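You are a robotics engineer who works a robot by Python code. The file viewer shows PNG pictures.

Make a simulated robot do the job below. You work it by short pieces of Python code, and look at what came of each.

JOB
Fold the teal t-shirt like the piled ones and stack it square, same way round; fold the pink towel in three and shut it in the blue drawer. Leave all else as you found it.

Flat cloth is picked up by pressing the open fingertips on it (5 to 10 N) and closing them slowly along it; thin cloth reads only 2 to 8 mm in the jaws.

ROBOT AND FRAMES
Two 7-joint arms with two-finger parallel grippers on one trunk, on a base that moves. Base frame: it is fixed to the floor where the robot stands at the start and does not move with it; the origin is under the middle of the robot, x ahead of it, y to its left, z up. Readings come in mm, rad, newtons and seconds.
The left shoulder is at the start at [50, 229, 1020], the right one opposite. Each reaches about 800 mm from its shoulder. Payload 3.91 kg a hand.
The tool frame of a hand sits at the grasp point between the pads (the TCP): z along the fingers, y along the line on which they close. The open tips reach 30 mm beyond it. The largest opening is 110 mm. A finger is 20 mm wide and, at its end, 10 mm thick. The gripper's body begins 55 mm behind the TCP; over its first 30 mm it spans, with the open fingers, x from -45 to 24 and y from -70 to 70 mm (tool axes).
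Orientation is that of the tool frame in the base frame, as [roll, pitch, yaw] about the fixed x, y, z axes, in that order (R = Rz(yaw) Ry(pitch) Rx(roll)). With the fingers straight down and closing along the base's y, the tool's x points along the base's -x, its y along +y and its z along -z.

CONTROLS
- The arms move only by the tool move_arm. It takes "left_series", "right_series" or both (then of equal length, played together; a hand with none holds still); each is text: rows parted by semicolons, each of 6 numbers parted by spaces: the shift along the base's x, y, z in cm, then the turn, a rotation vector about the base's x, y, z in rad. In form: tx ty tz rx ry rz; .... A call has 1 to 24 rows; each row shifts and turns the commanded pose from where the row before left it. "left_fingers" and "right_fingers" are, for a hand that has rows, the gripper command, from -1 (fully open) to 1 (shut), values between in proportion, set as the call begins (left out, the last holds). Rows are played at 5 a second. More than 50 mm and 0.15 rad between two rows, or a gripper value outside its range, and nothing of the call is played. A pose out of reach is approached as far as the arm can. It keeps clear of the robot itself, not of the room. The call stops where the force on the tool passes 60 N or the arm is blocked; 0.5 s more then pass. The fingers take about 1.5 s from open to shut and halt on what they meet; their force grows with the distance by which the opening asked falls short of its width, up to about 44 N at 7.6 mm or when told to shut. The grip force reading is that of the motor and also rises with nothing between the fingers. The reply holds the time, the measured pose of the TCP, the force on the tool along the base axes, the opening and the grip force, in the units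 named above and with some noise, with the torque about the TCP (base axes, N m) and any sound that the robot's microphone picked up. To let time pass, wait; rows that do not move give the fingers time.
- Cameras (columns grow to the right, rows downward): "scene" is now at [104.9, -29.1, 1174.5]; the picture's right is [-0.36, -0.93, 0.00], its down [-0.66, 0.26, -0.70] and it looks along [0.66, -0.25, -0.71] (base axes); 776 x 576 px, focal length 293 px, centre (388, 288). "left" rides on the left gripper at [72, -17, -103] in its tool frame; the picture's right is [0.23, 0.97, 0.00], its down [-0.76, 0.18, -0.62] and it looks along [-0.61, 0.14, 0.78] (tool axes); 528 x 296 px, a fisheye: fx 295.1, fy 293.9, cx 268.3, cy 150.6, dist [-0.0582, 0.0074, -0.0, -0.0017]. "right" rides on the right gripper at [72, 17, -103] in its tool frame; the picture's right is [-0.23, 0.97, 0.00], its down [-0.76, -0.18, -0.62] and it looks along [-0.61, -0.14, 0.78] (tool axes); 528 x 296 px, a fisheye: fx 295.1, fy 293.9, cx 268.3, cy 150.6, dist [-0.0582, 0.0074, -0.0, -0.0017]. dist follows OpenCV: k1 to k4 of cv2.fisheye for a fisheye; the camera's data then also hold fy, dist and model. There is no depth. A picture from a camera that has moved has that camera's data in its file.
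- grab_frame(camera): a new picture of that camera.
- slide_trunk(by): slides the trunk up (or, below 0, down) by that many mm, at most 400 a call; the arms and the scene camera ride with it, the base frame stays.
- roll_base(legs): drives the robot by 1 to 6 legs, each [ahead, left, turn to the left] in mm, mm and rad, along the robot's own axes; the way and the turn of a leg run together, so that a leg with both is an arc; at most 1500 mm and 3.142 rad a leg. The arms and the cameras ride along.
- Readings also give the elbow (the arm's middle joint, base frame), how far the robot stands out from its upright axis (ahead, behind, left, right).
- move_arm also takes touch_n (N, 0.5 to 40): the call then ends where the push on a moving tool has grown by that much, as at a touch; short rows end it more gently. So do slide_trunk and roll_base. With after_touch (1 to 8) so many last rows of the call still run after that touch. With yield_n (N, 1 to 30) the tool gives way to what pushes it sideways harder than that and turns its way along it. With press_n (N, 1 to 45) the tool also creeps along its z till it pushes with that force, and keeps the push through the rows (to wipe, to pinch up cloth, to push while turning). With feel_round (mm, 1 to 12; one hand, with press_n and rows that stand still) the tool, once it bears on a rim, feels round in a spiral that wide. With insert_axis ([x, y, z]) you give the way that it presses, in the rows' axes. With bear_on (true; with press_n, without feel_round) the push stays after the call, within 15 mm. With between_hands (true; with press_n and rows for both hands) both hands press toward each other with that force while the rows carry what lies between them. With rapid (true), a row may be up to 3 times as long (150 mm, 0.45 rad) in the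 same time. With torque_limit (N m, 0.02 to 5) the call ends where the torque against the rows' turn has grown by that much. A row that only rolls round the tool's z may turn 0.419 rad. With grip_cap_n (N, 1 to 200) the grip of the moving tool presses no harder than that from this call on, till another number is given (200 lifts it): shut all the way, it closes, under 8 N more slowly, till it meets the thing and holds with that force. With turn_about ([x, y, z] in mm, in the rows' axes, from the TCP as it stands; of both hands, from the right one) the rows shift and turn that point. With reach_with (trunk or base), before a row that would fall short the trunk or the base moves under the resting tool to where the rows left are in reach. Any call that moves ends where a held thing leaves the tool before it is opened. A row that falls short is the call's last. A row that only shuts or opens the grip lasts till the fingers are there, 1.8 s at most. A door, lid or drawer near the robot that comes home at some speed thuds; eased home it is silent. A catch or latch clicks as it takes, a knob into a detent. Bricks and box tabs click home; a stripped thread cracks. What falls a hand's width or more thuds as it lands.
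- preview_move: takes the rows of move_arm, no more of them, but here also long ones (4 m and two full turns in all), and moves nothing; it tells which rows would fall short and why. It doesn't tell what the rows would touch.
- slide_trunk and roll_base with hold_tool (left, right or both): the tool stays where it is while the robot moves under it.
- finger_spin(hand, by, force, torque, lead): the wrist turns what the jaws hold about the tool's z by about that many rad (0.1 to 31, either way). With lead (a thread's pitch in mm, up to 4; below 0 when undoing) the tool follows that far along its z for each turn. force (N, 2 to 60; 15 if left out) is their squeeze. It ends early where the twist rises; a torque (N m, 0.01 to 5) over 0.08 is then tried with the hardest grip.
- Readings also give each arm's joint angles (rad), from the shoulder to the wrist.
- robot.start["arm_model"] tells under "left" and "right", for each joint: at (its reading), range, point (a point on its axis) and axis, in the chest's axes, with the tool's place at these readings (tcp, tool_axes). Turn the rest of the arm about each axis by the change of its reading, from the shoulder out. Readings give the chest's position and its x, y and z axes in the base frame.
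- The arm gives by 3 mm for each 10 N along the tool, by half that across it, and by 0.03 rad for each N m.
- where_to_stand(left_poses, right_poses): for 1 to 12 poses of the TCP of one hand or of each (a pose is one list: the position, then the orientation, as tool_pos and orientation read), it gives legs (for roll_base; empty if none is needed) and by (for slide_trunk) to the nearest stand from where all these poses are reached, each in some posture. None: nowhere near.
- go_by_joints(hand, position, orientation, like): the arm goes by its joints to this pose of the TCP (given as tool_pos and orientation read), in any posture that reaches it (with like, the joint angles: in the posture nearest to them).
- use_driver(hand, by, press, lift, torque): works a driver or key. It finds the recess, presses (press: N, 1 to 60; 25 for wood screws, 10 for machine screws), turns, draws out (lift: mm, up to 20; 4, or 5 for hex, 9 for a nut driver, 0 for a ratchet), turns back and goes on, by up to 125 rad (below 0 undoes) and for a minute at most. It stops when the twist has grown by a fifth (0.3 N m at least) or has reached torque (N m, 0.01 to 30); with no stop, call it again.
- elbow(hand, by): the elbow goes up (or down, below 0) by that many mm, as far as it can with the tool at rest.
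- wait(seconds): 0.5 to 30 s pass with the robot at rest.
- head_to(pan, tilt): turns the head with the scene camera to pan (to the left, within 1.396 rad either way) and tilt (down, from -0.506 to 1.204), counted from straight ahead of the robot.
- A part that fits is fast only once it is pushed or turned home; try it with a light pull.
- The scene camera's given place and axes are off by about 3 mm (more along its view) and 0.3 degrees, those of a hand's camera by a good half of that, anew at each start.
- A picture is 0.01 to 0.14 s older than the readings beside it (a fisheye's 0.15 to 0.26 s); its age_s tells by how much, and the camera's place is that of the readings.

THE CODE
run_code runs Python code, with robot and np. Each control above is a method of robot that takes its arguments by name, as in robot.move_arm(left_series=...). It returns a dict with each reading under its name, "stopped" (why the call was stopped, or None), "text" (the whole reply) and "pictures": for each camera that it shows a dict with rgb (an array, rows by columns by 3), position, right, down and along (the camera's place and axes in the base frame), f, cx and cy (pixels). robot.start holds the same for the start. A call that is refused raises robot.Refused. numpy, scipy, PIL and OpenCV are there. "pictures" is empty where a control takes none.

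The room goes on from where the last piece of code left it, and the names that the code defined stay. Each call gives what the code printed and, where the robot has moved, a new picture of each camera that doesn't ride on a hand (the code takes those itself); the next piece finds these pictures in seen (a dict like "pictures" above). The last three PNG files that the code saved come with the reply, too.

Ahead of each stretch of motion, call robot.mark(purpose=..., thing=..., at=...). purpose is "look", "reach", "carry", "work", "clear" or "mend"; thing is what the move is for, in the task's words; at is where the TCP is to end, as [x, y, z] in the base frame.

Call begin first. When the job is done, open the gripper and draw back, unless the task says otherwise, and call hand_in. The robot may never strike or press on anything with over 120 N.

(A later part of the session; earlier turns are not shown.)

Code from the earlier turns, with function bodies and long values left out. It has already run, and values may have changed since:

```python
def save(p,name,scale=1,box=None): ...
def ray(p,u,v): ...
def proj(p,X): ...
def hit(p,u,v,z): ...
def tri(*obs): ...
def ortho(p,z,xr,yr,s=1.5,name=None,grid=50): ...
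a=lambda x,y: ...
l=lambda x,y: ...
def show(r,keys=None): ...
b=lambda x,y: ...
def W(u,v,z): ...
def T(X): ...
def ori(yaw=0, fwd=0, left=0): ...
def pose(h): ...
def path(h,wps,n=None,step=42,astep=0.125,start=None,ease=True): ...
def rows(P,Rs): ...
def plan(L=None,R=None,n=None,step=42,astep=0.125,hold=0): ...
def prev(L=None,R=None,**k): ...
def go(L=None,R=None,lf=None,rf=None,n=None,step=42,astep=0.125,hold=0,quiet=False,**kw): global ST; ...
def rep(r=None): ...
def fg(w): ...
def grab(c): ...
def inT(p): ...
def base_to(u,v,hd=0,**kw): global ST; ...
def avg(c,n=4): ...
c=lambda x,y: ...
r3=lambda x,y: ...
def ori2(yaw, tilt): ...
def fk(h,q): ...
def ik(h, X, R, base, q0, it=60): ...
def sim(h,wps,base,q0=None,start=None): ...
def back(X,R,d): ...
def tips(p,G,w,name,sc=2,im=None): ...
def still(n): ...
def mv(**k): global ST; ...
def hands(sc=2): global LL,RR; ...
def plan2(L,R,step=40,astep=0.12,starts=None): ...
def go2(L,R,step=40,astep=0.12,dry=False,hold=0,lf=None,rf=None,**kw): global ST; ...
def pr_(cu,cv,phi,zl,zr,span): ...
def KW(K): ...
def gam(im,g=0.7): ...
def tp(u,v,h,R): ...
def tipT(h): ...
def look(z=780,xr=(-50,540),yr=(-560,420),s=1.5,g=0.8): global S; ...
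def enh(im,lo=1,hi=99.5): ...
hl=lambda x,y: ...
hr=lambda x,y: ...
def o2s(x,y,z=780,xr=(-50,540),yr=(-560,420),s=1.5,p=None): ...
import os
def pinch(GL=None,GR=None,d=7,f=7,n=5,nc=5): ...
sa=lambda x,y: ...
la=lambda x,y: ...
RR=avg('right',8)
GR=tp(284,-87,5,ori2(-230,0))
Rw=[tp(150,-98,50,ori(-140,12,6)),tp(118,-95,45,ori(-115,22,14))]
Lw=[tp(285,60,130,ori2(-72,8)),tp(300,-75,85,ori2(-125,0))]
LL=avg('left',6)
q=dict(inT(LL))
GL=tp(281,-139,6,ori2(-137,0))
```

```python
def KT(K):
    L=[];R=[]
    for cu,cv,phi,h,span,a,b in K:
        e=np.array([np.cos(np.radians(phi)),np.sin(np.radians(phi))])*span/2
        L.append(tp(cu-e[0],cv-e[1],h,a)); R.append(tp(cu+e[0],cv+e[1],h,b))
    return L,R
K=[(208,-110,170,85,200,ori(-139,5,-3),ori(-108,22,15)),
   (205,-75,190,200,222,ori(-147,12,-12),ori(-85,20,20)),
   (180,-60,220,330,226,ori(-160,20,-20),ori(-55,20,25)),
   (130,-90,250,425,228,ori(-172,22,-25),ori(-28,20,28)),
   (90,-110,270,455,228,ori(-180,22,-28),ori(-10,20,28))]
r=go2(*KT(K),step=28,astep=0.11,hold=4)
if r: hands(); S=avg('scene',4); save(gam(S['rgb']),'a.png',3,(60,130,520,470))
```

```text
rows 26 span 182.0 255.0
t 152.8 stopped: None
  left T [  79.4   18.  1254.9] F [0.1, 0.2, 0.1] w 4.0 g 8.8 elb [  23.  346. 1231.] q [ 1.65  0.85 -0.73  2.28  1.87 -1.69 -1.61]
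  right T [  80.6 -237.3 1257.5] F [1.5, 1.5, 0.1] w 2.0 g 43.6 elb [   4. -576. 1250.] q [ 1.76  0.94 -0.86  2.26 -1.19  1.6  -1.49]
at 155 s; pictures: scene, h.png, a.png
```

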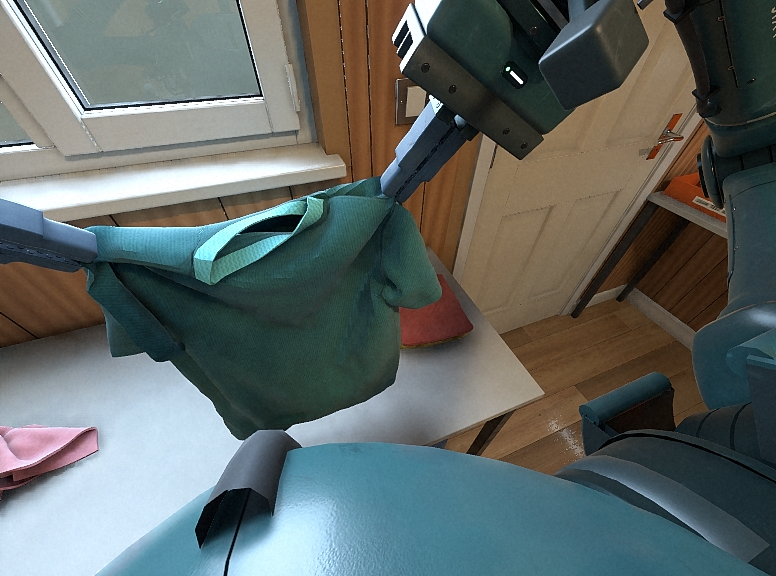

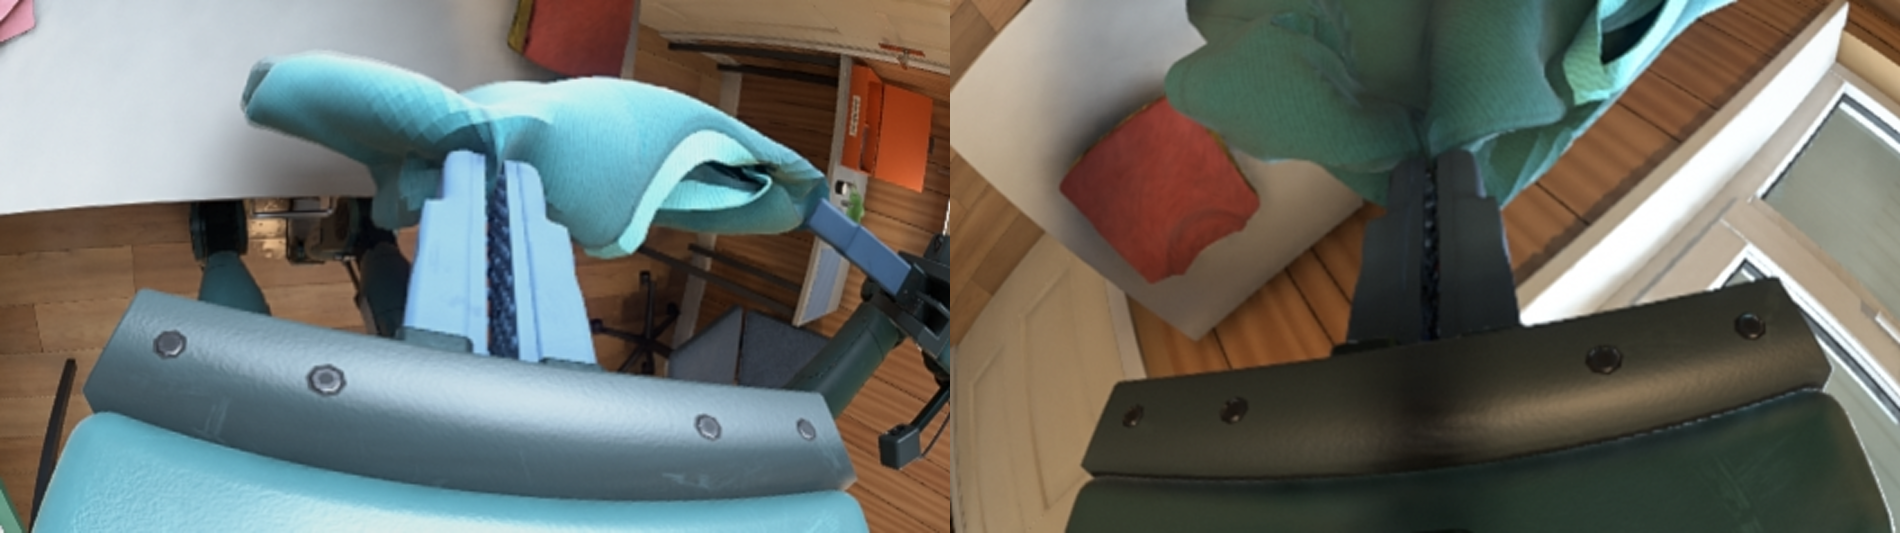

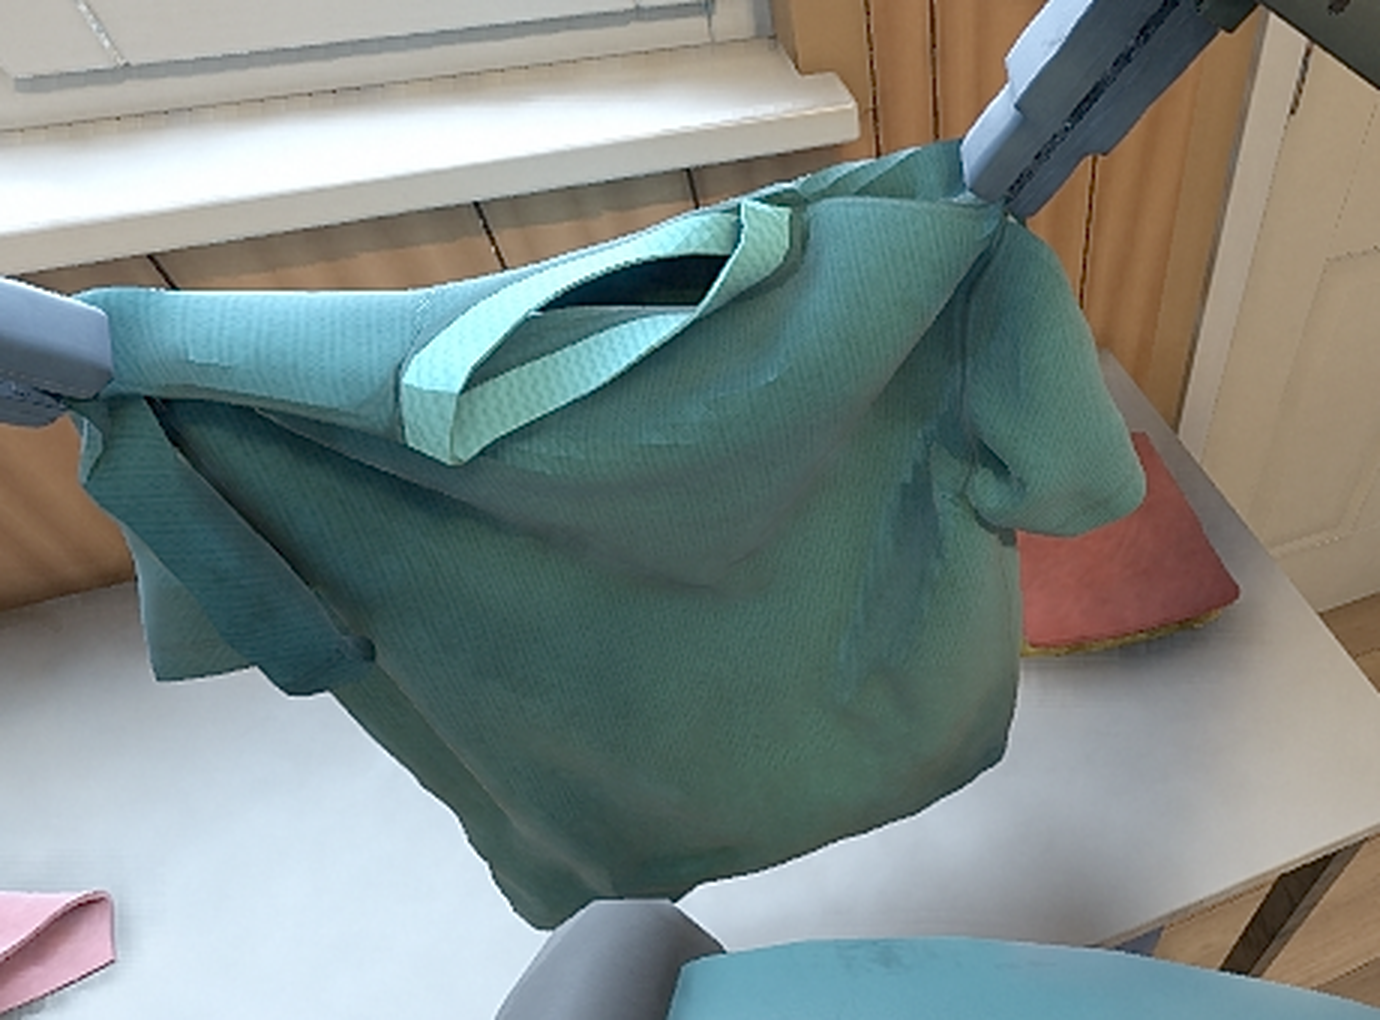

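```python
p=inT(S); print([hit(p,*q,835).round() for q in ((240,440),(395,382),(320,415))])
base_to(-410,-5)
cu=(tipT('left')[0]+tipT('right')[0])/2; cv=(tipT('left')[1]+tipT('right')[1])/2
r=go2(*KT([(cu,cv,270,305,236,ori(-180,15,-20),ori(-15,15,20))]),step=28,hold=3)
if r: hands(); S=avg('scene',4); save(gam(S['rgb']),'a.png',3,(60,200,520,470)); print(tipT('left').round(),tipT('right').round())
```

```text
[array([104.,  35., 835.]), array([ 108., -242.,  835.]), array([ 98., -97., 835.])]
base [-413.7   -2.6    0. ] -0.008 [370.0, 300.0, 520.0, 540.0]
t 156.8 stopped: None
  left T [ -93.1  120.9 1254.5] F [0.2, 0.0, 0.2] w 4.0 g 9.0 elb [-146.  449. 1231.] q [ 1.64  0.85 -0.73  2.28  1.87 -1.69 -1.61]
  right T [ -94.8 -134.8 1257.5] F [1.6, 1.5, 0.0] w 2.0 g 44.2 elb [-174. -473. 1250.] q [ 1.76  0.94 -0.86  2.26 -1.19  1.6  -1.49]
rows 9 span 256.0 256.0
t 159.3 stopped: None
  left T [ -92.2  121.4 1110.2] F [0.2, 0.1, 0.0] w 4.0 g 8.9 elb [-160.  462. 1164.] q [ 1.33  0.92 -0.93  2.47  1.58 -1.6  -1.63]
  right T [ -92.4 -134.7 1110.3] F [1.1, 1.1, -0.1] w 2.0 g 44.5 elb [-182. -483. 1193.] q [ 1.49  1.   -1.1   2.47 -1.51  1.48 -1.41]
[-85. 112. 305.] [ -85. -125.  305.]
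at 160 s; pictures: scene, h.png, a.png
```

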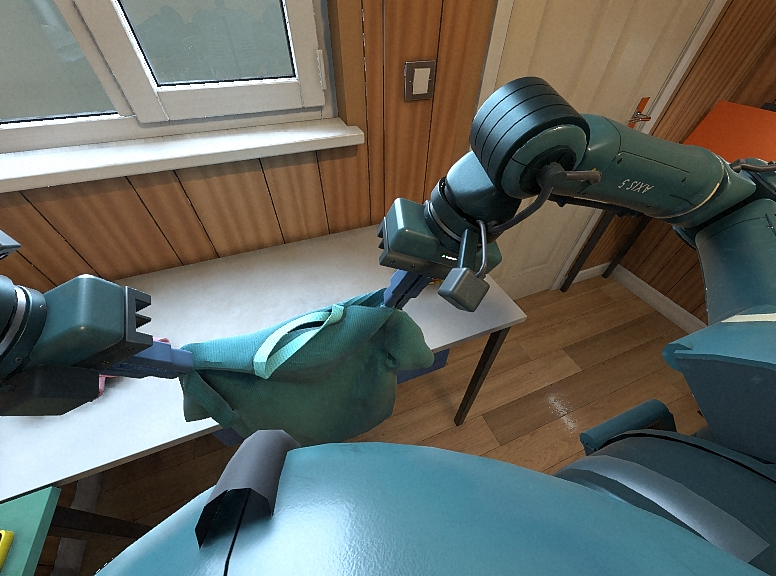

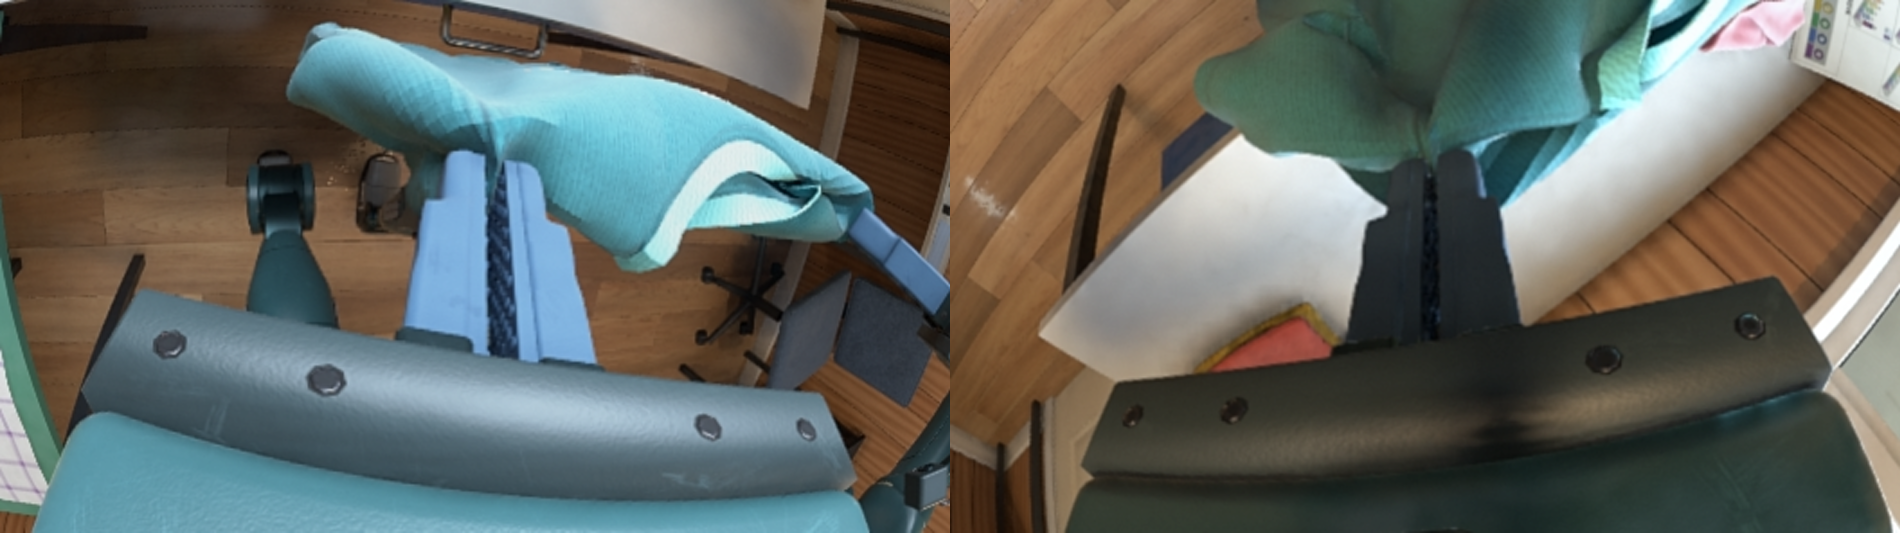

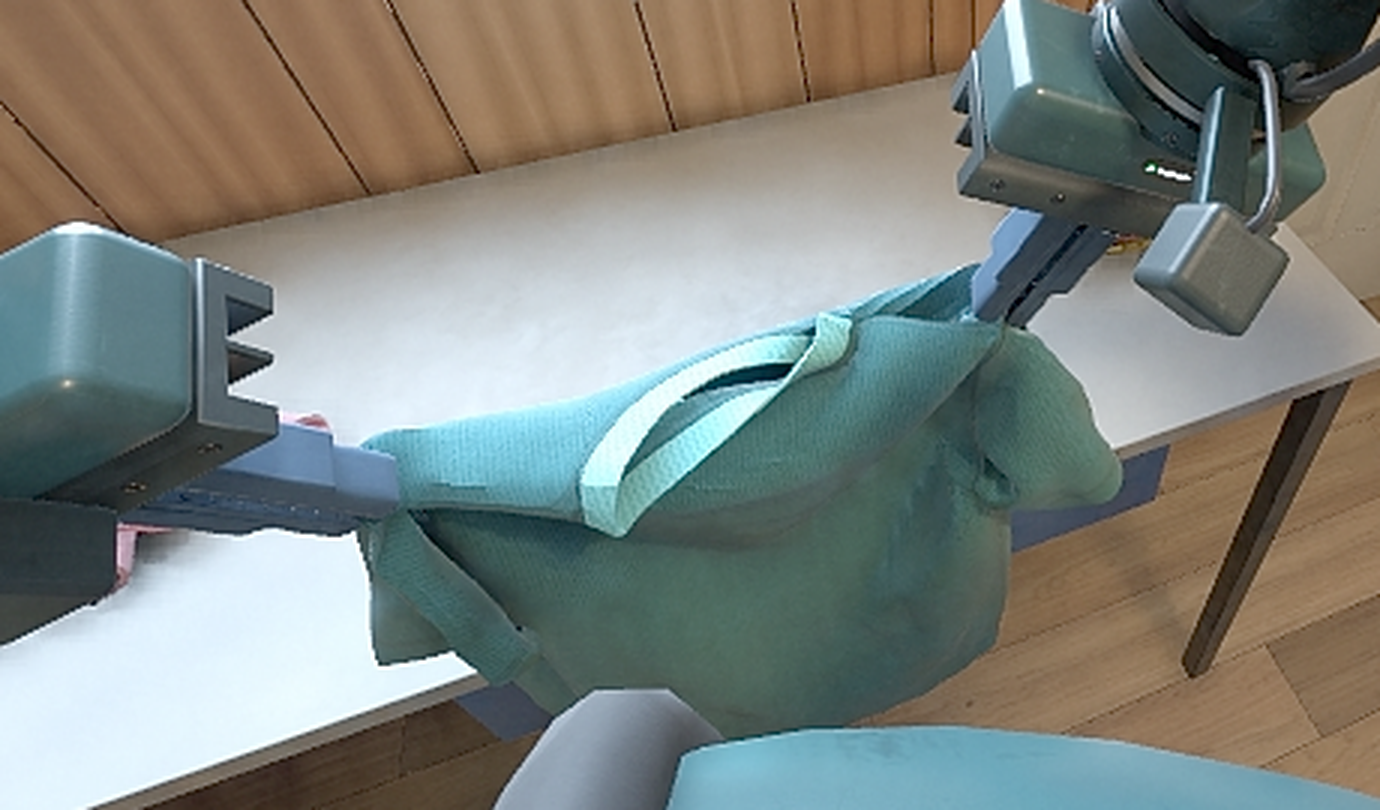

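```python
base_to(-262,0)
K=[(180,0,270,228,238,ori(-180,20,-14),ori(-18,20,14)),
   (290,0,270,135,240,ori(-180,24,-8),ori(-22,24,8)),
   (375,0,270,60,240,ori(-180,26,-4),ori(-25,26,4))]
r=go2(*KT(K),step=22,hold=3)
if r: hands(); look(yr=(-480,480))
```

```text
base [-259.4    0.7    0. ] -0.002 [390.0, 300.0, 530.0, 550.0]
t 161.7 stopped: None
  left T [  61.5  125.7 1110.2] F [0.2, 0.2, 0.0] w 4.0 g 8.8 elb [  -7.  465. 1164.] q [ 1.34  0.91 -0.94  2.47  1.58 -1.6  -1.63]
  right T [  63.1 -129.9 1110.5] F [1.4, 1.0, 0.0] w 2.0 g 44.1 elb [ -24. -479. 1193.] q [ 1.49  1.   -1.1   2.47 -1.51  1.48 -1.41]
rows 21 span 244.0 256.0
t 166.8 stopped: None
  left T [362.  121.8 864.5] F [-0.1, -0.1, 0.3] w 4.0 g 8.5 elb [  57.  335. 1074.] q [ 1.11  0.4  -1.34  1.23  0.86 -1.11 -2.26]
  right T [ 362.4 -121.8  865. ] F [0.8, 1.3, -0.2] w 2.0 g 44.4 elb [  63. -336. 1090.] q [ 1.18  0.42 -1.45  1.23 -2.21  1.06 -1.78]
at 167 s; pictures: scene, h.png, o.png
```

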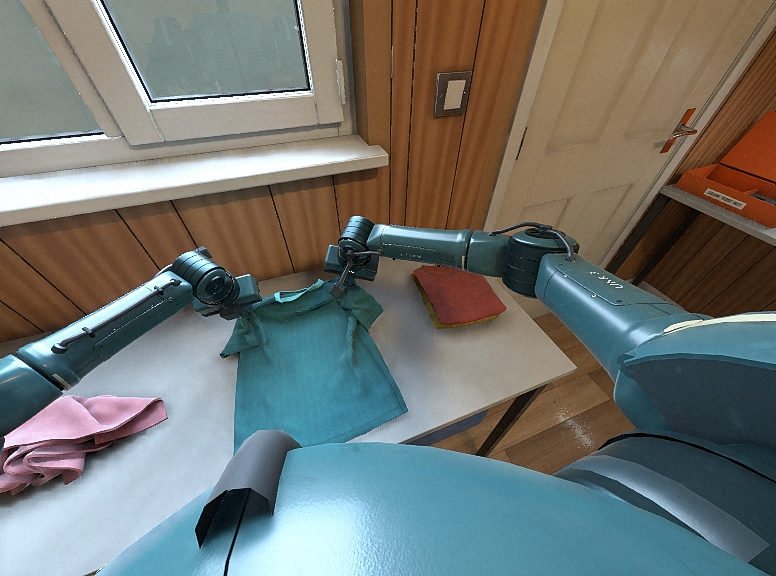

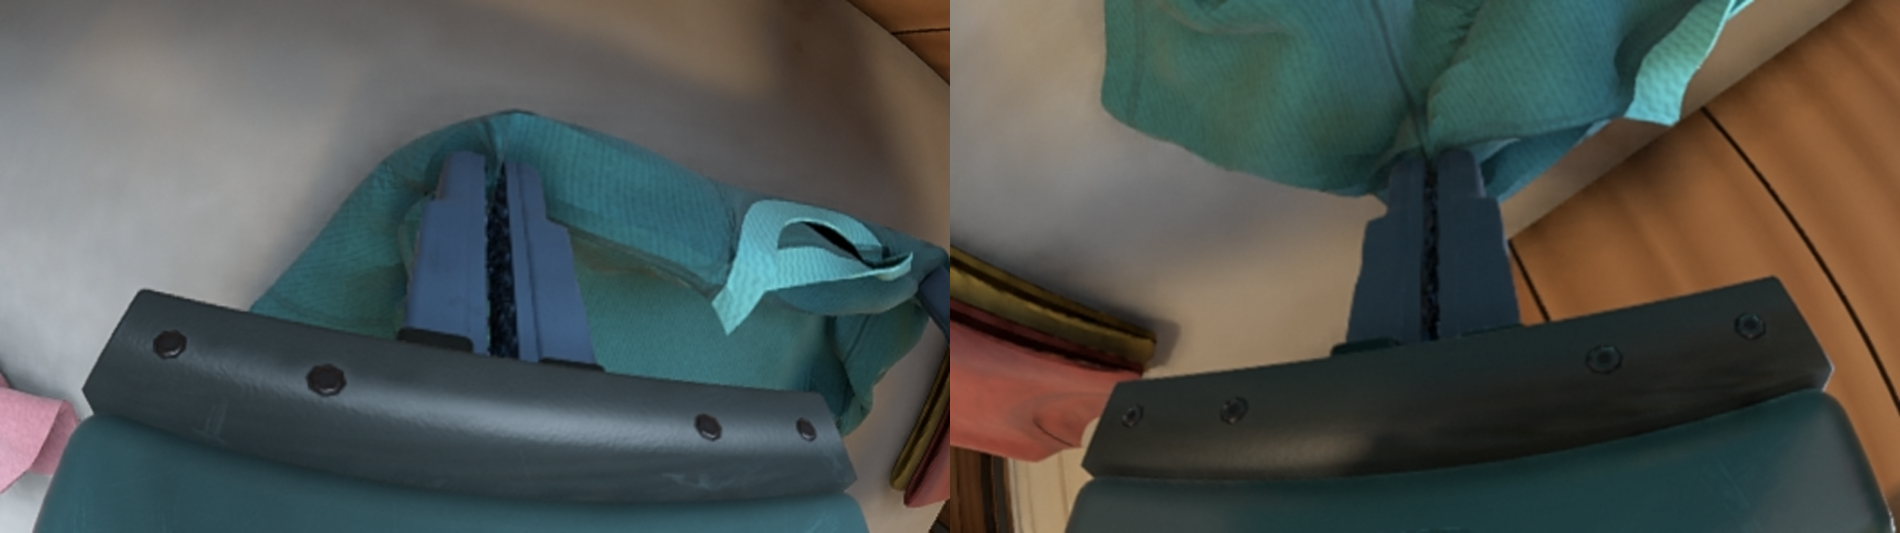

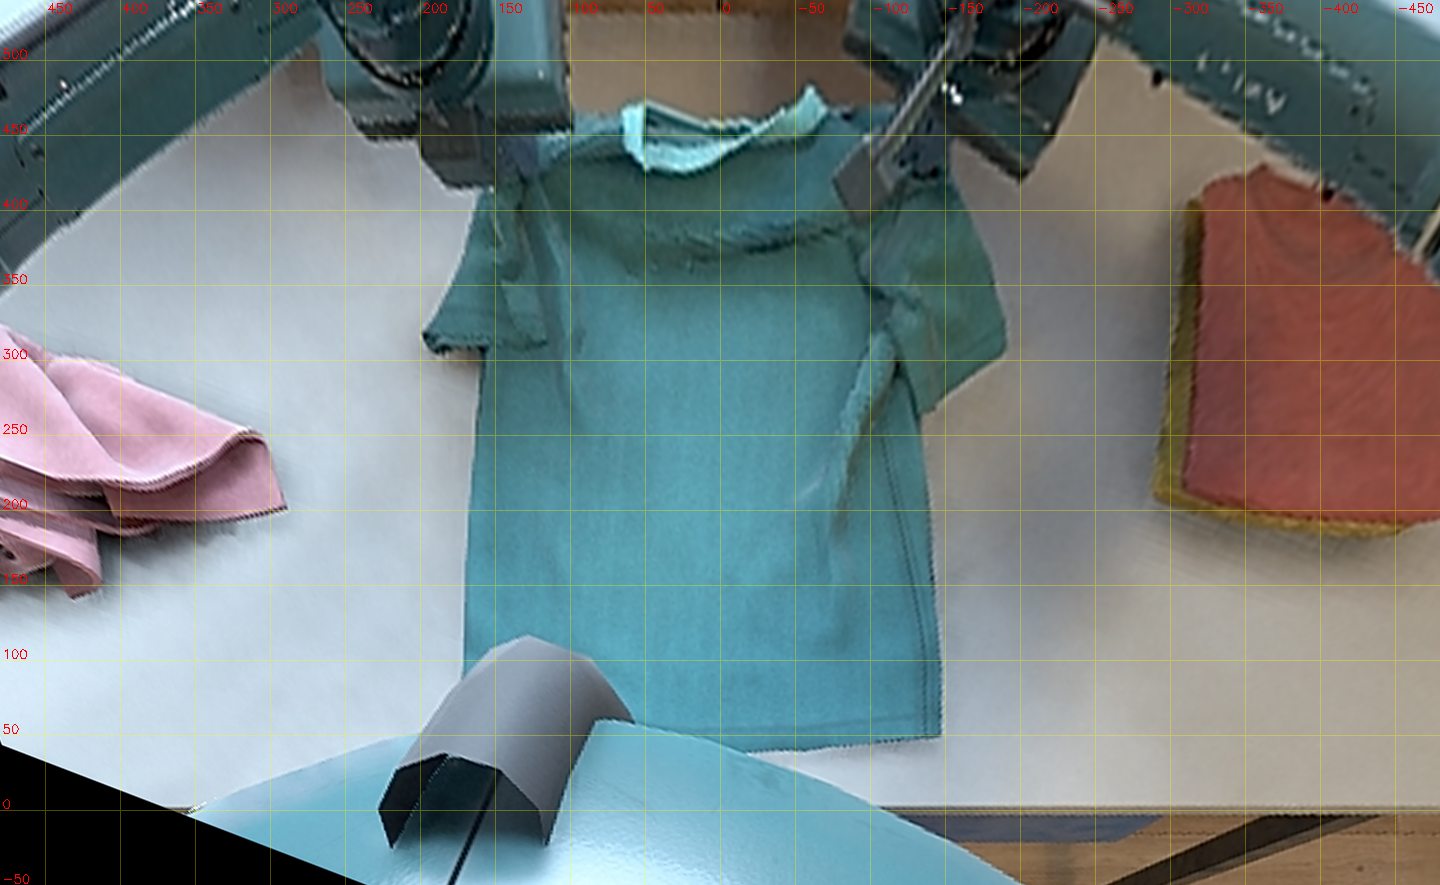

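```python
go2(*KT([(392,0,270,48,244,ori(-180,22,0),ori(-27,22,0))]),step=10)
mv(left_series=still(3),right_series=still(3),left_fingers=fg(34),right_fingers=fg(34))
robot.mark(purpose='clear',thing='teal t-shirt',at=list(W(330,-200,930)))
Lw=[tp(400,128,85,ori(-175,26,0)),tp(340,170,140,ori(-150,20,0)),tp(250,180,150,ori(-120,10,0))]
Rw=[tp(400,-128,85,ori(-28,26,0)),tp(360,-180,130,ori(-40,22,0)),tp(320,-215,135,ori(-55,15,0))]
r=go2(Lw,Rw,step=30,hold=1)
if r: hands(); look(yr=(-480,480))
```

```text
rows 3 span 244.0 244.0
t 168.5 stopped: None
  left T [380.9 121.7 853.9] F [0.1, -0.2, 0.3] w 4.0 g 8.8 elb [  71.  297. 1079.] q [ 1.15  0.28 -1.35  1.    0.91 -1.15 -2.37]
  right T [ 380.7 -122.   853.9] F [0.6, 1.3, -0.1] w 2.0 g 44.1 elb [  75. -300. 1092.] q [ 1.2   0.3  -1.46  1.01 -2.15  1.1  -1.87]
t 169.9 stopped: None
  left T [381.5 122.8 854.1] F [0.2, 0.0, 0.4] w 34.0 g 0.2 elb [  71.  297. 1080.] q [ 1.15  0.28 -1.35  1.    0.91 -1.14 -2.37]
  right T [ 380.8 -122.3  853.9] F [0.5, 0.9, -0.2] w 34.0 g 0.1 elb [  75. -300. 1092.] q [ 1.2   0.3  -1.46  1.01 -2.15  1.1  -1.87]
rows 11 span 245.0 401.0
t 172.6 stopped: None
  left T [244.8 179.8 957.9] F [0.1, 0.3, 0.3] w 34.0 g 0.0 elb [  22.  407. 1088.] q [ 1.08  0.66 -1.09  1.73  1.08 -1.68 -1.18]
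  right T [ 312.9 -214.6  942.1] F [0.6, 0.5, -0.1] w 34.0 g 0.0 elb [  35. -408. 1126.] q [ 1.26  0.68 -1.33  1.48 -2.    1.4  -1.4 ]
at 173 s; pictures: scene, h.png, o.png
```

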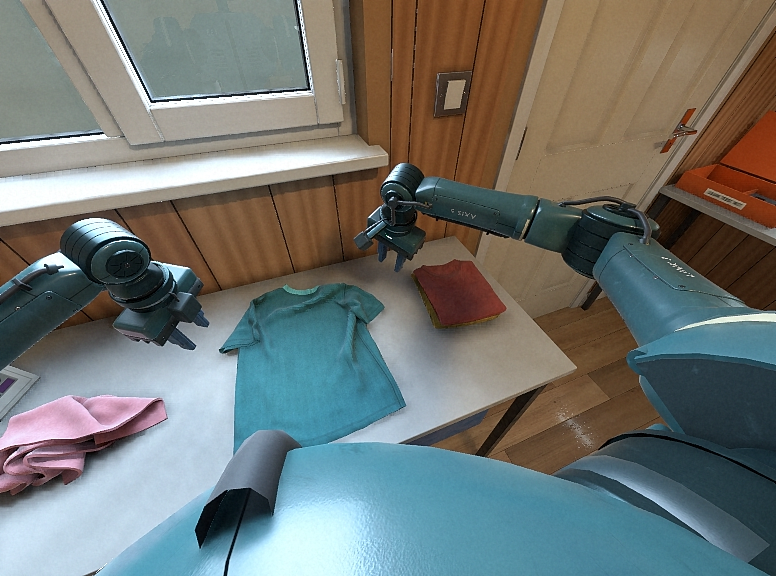

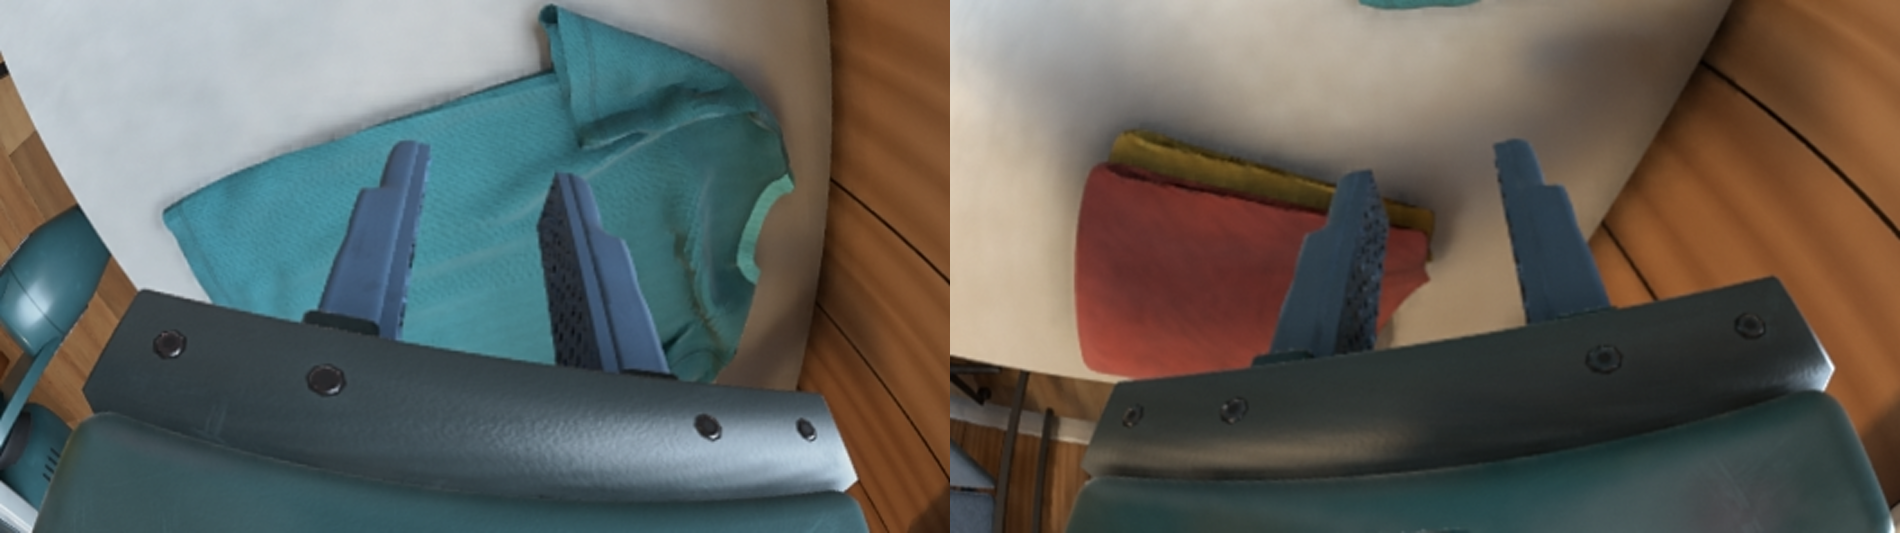

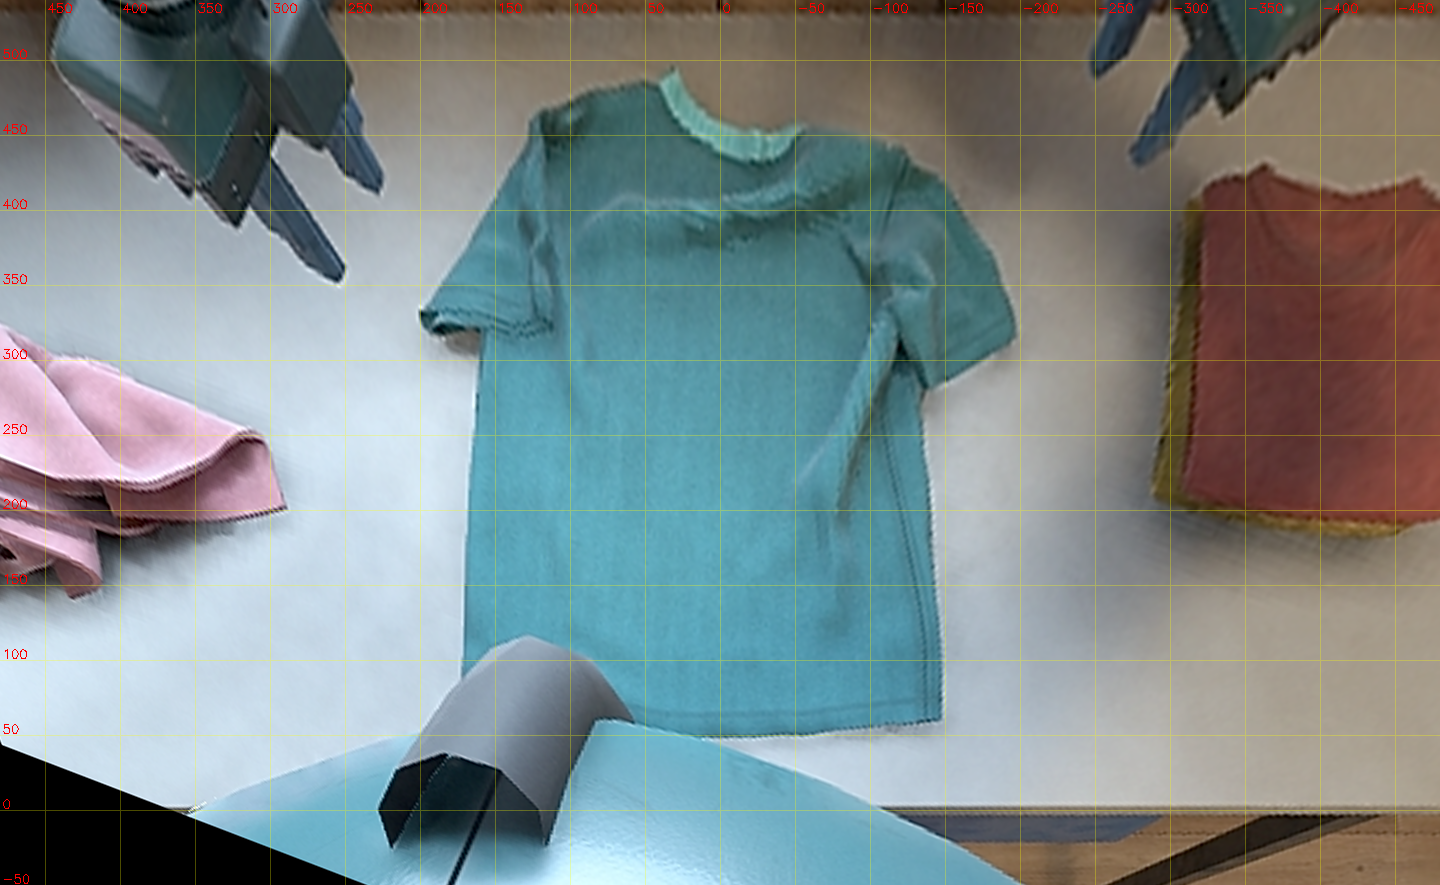

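```python
robot.mark(purpose='reach',thing='teal t-shirt',at=list(W(312,-178,810)))
GL=tp(87,-137,3,ori2(-90,8)); GR=tp(313,-175,3,ori2(-149,-20))
Lw=[tp(150,10,115,ori2(-103,8)),(back(*GL,40),GL[1])]; Rw=[tp(305,-195,95,ori2(-105,-10)),(back(*GR,40),GR[1])]
r=go2(Lw,Rw,step=34,hold=1,lf=fg(34),rf=fg(34))
if r: hands(); tips(LL,GL,34,'l.png',2.5); tips(RR,GR,34,'r.png',2.5); os.remove('h.png')
```

```text
rows 16 span 214.0 401.0
t 176.1 stopped: None
  left T [  86.8 -128.4  849.9] F [0.3, 0.5, 0.3] w 34.0 g 0.1 elb [ 22. 188. 994.] q [ 0.82 -0.08 -1.31  1.5   0.82 -1.63 -0.17]
  right T [ 292.3 -186.9  846.7] F [0.9, 1.0, 0.2] w 34.0 g 0.0 elb [   2. -406. 1054.] q [ 0.93  0.67 -1.17  1.49 -2.13  1.16  0.21]
at 176 s; pictures: scene, l.png, r.png
```

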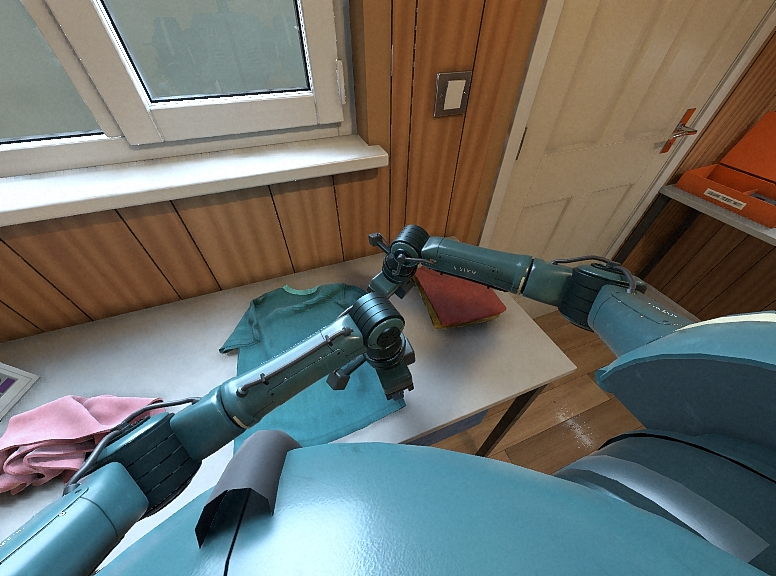

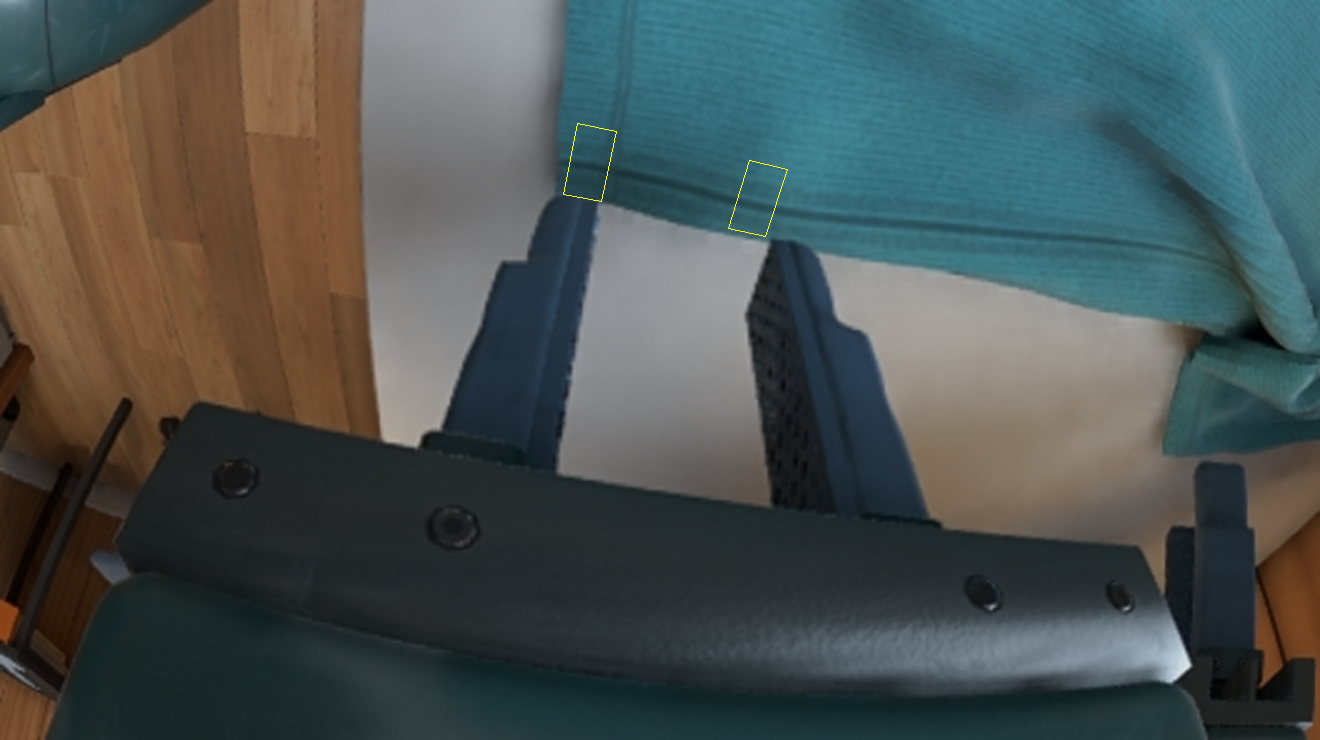

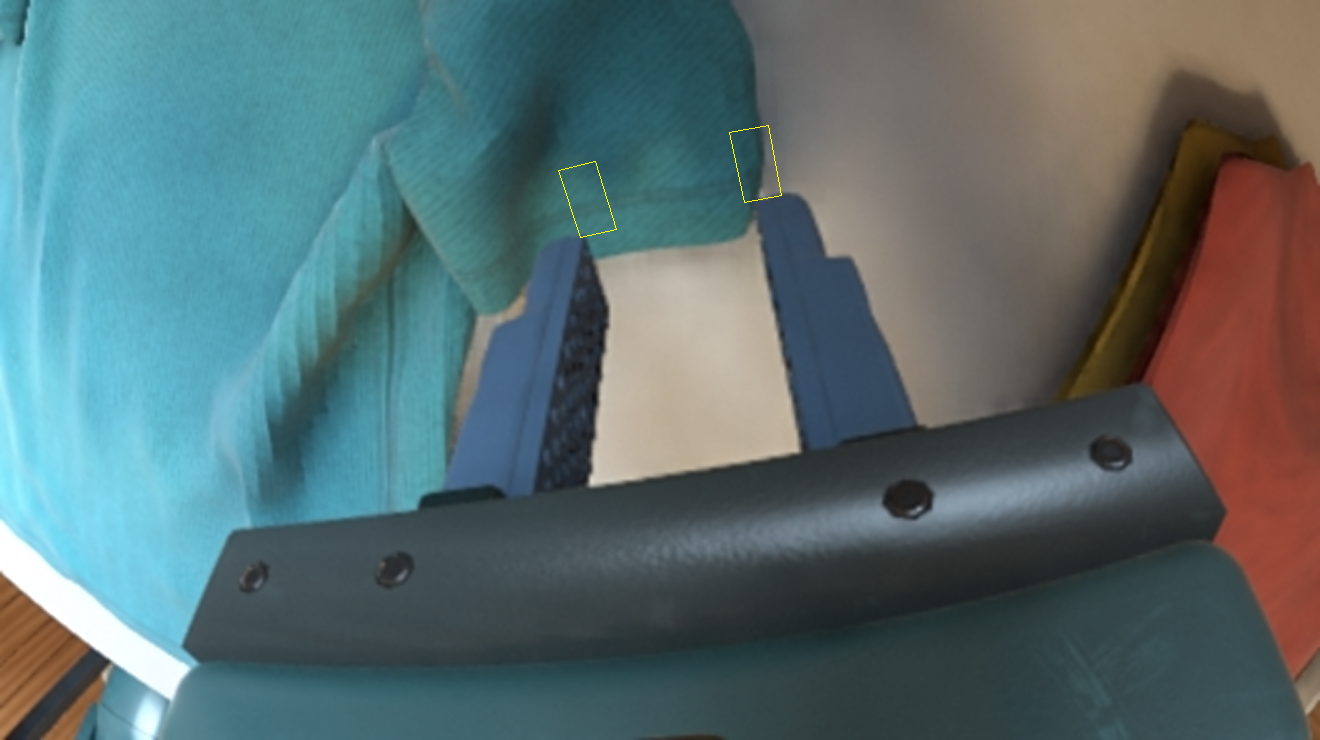

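```python
GL=tp(88,-135,4,ori2(-90,8)); GR=tp(308,-172,3,ori2(-149,-20))
pinch(GL,GR,d=6); hands()
```

```text
t 178.4 stopped: None
  left T [  87.8 -131.3  810.8] F [1.0, 1.3, 6.8] w 33.7 g 0.1 elb [ 12. 186. 984.] q [ 0.78 -0.08 -1.35  1.41  0.77 -1.53 -0.21]
  right T [ 300.9 -176.6  809.1] F [-0.7, 0.5, 7.8] w 34.0 g 0.1 elb [   6. -386. 1039.] q [ 0.9   0.6  -1.19  1.36 -2.16  1.08  0.17]
t 184.4 stopped: None
  left T [  87.4 -131.7  810.7] F [-0.7, 0.4, 8.7] w 2.3 g 44.5 elb [ 11. 186. 983.] q [ 0.78 -0.08 -1.35  1.42  0.76 -1.53 -0.21]
  right T [ 301.8 -176.7  809.1] F [1.0, -0.1, 7.3] w 3.3 g 14.3 elb [   6. -386. 1039.] q [ 0.9   0.59 -1.19  1.35 -2.15  1.08  0.17]
at 184 s; pictures: scene, h.png
```

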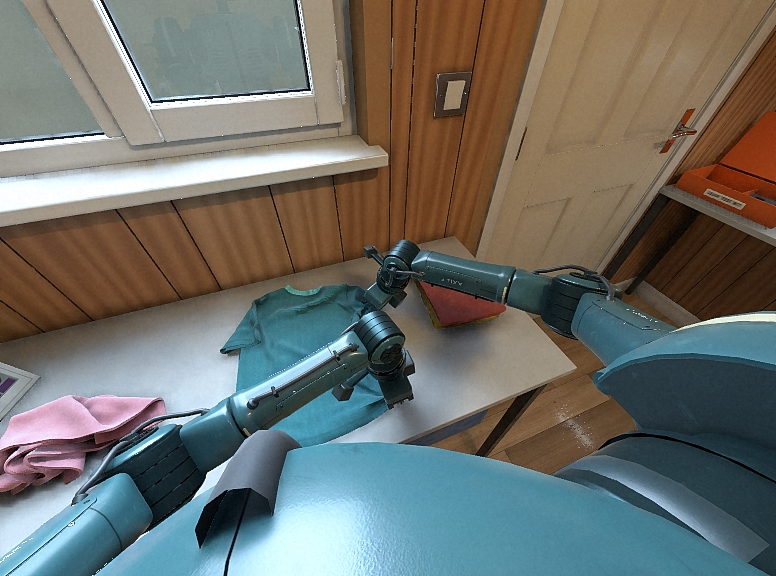

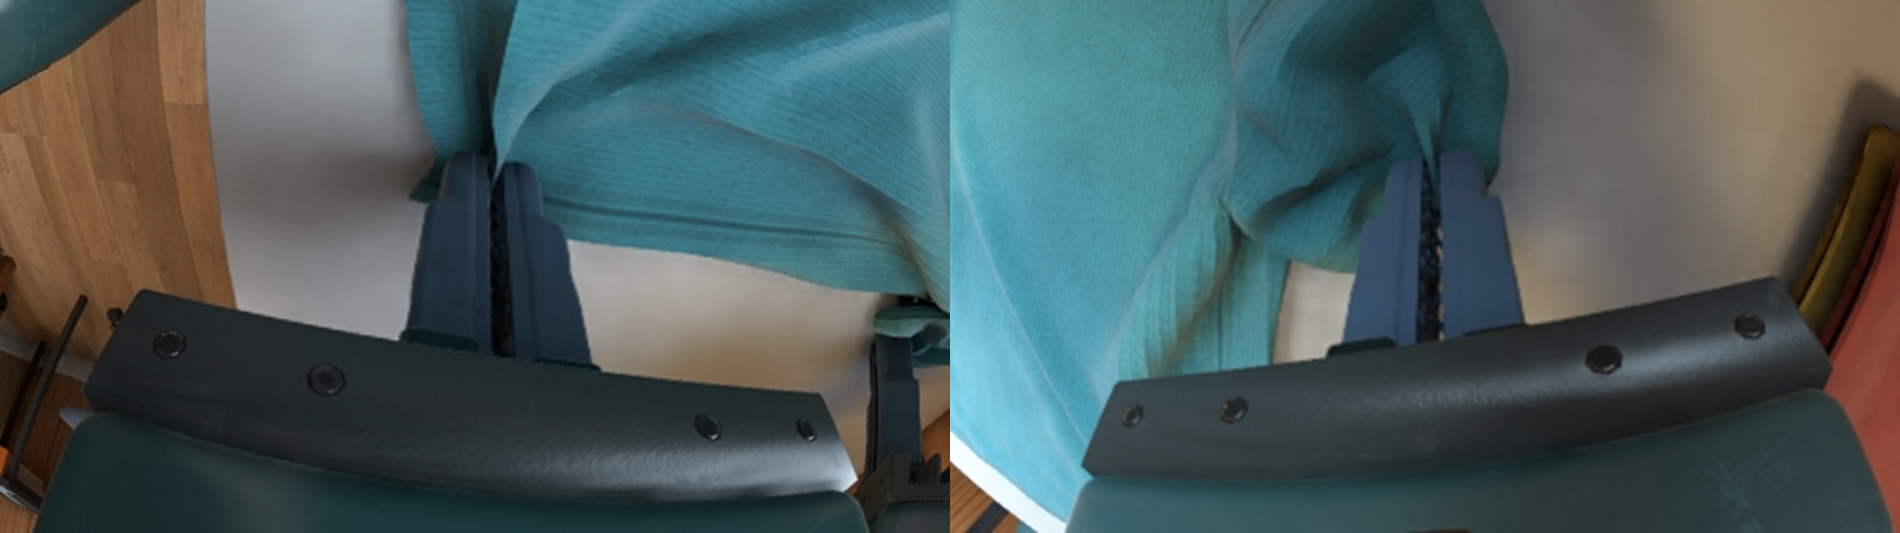

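```python
robot.mark(purpose='work',thing='teal t-shirt',at=list(W(340,25,845)))
Lw=[tp(90,-137,12,ori2(-90,8)),tp(94,-138,18,ori2(-90,10)),tp(94,-125,42,ori2(-90,18))]
Rw=[tp(325,-195,25,ori(-138,17,12)),tp(348,-226,35,ori(-122,17,15)),tp(350,-190,95,ori(-112,20,10))]
r=go2(Lw,Rw,step=18,astep=0.1,hold=1)
if r: hands(); look(yr=(-480,480))
```

```text
rows 10 span 219.0 267.0
t 187.0 stopped: None
  left T [  94.4 -115.2  844.9] F [0.3, 0.2, 0.3] w 2.3 g 43.9 elb [ 10. 228. 978.] q [ 0.76  0.05 -1.25  1.61  0.82 -1.48 -0.24]
  right T [ 338.9 -194.2  897.1] F [0.7, 1.2, -0.3] w 3.3 g 13.5 elb [  29. -397. 1088.] q [ 1.1   0.64 -1.23  1.37 -2.04  1.17 -0.5 ]
at 187 s; pictures: scene, h.png, o.png
```

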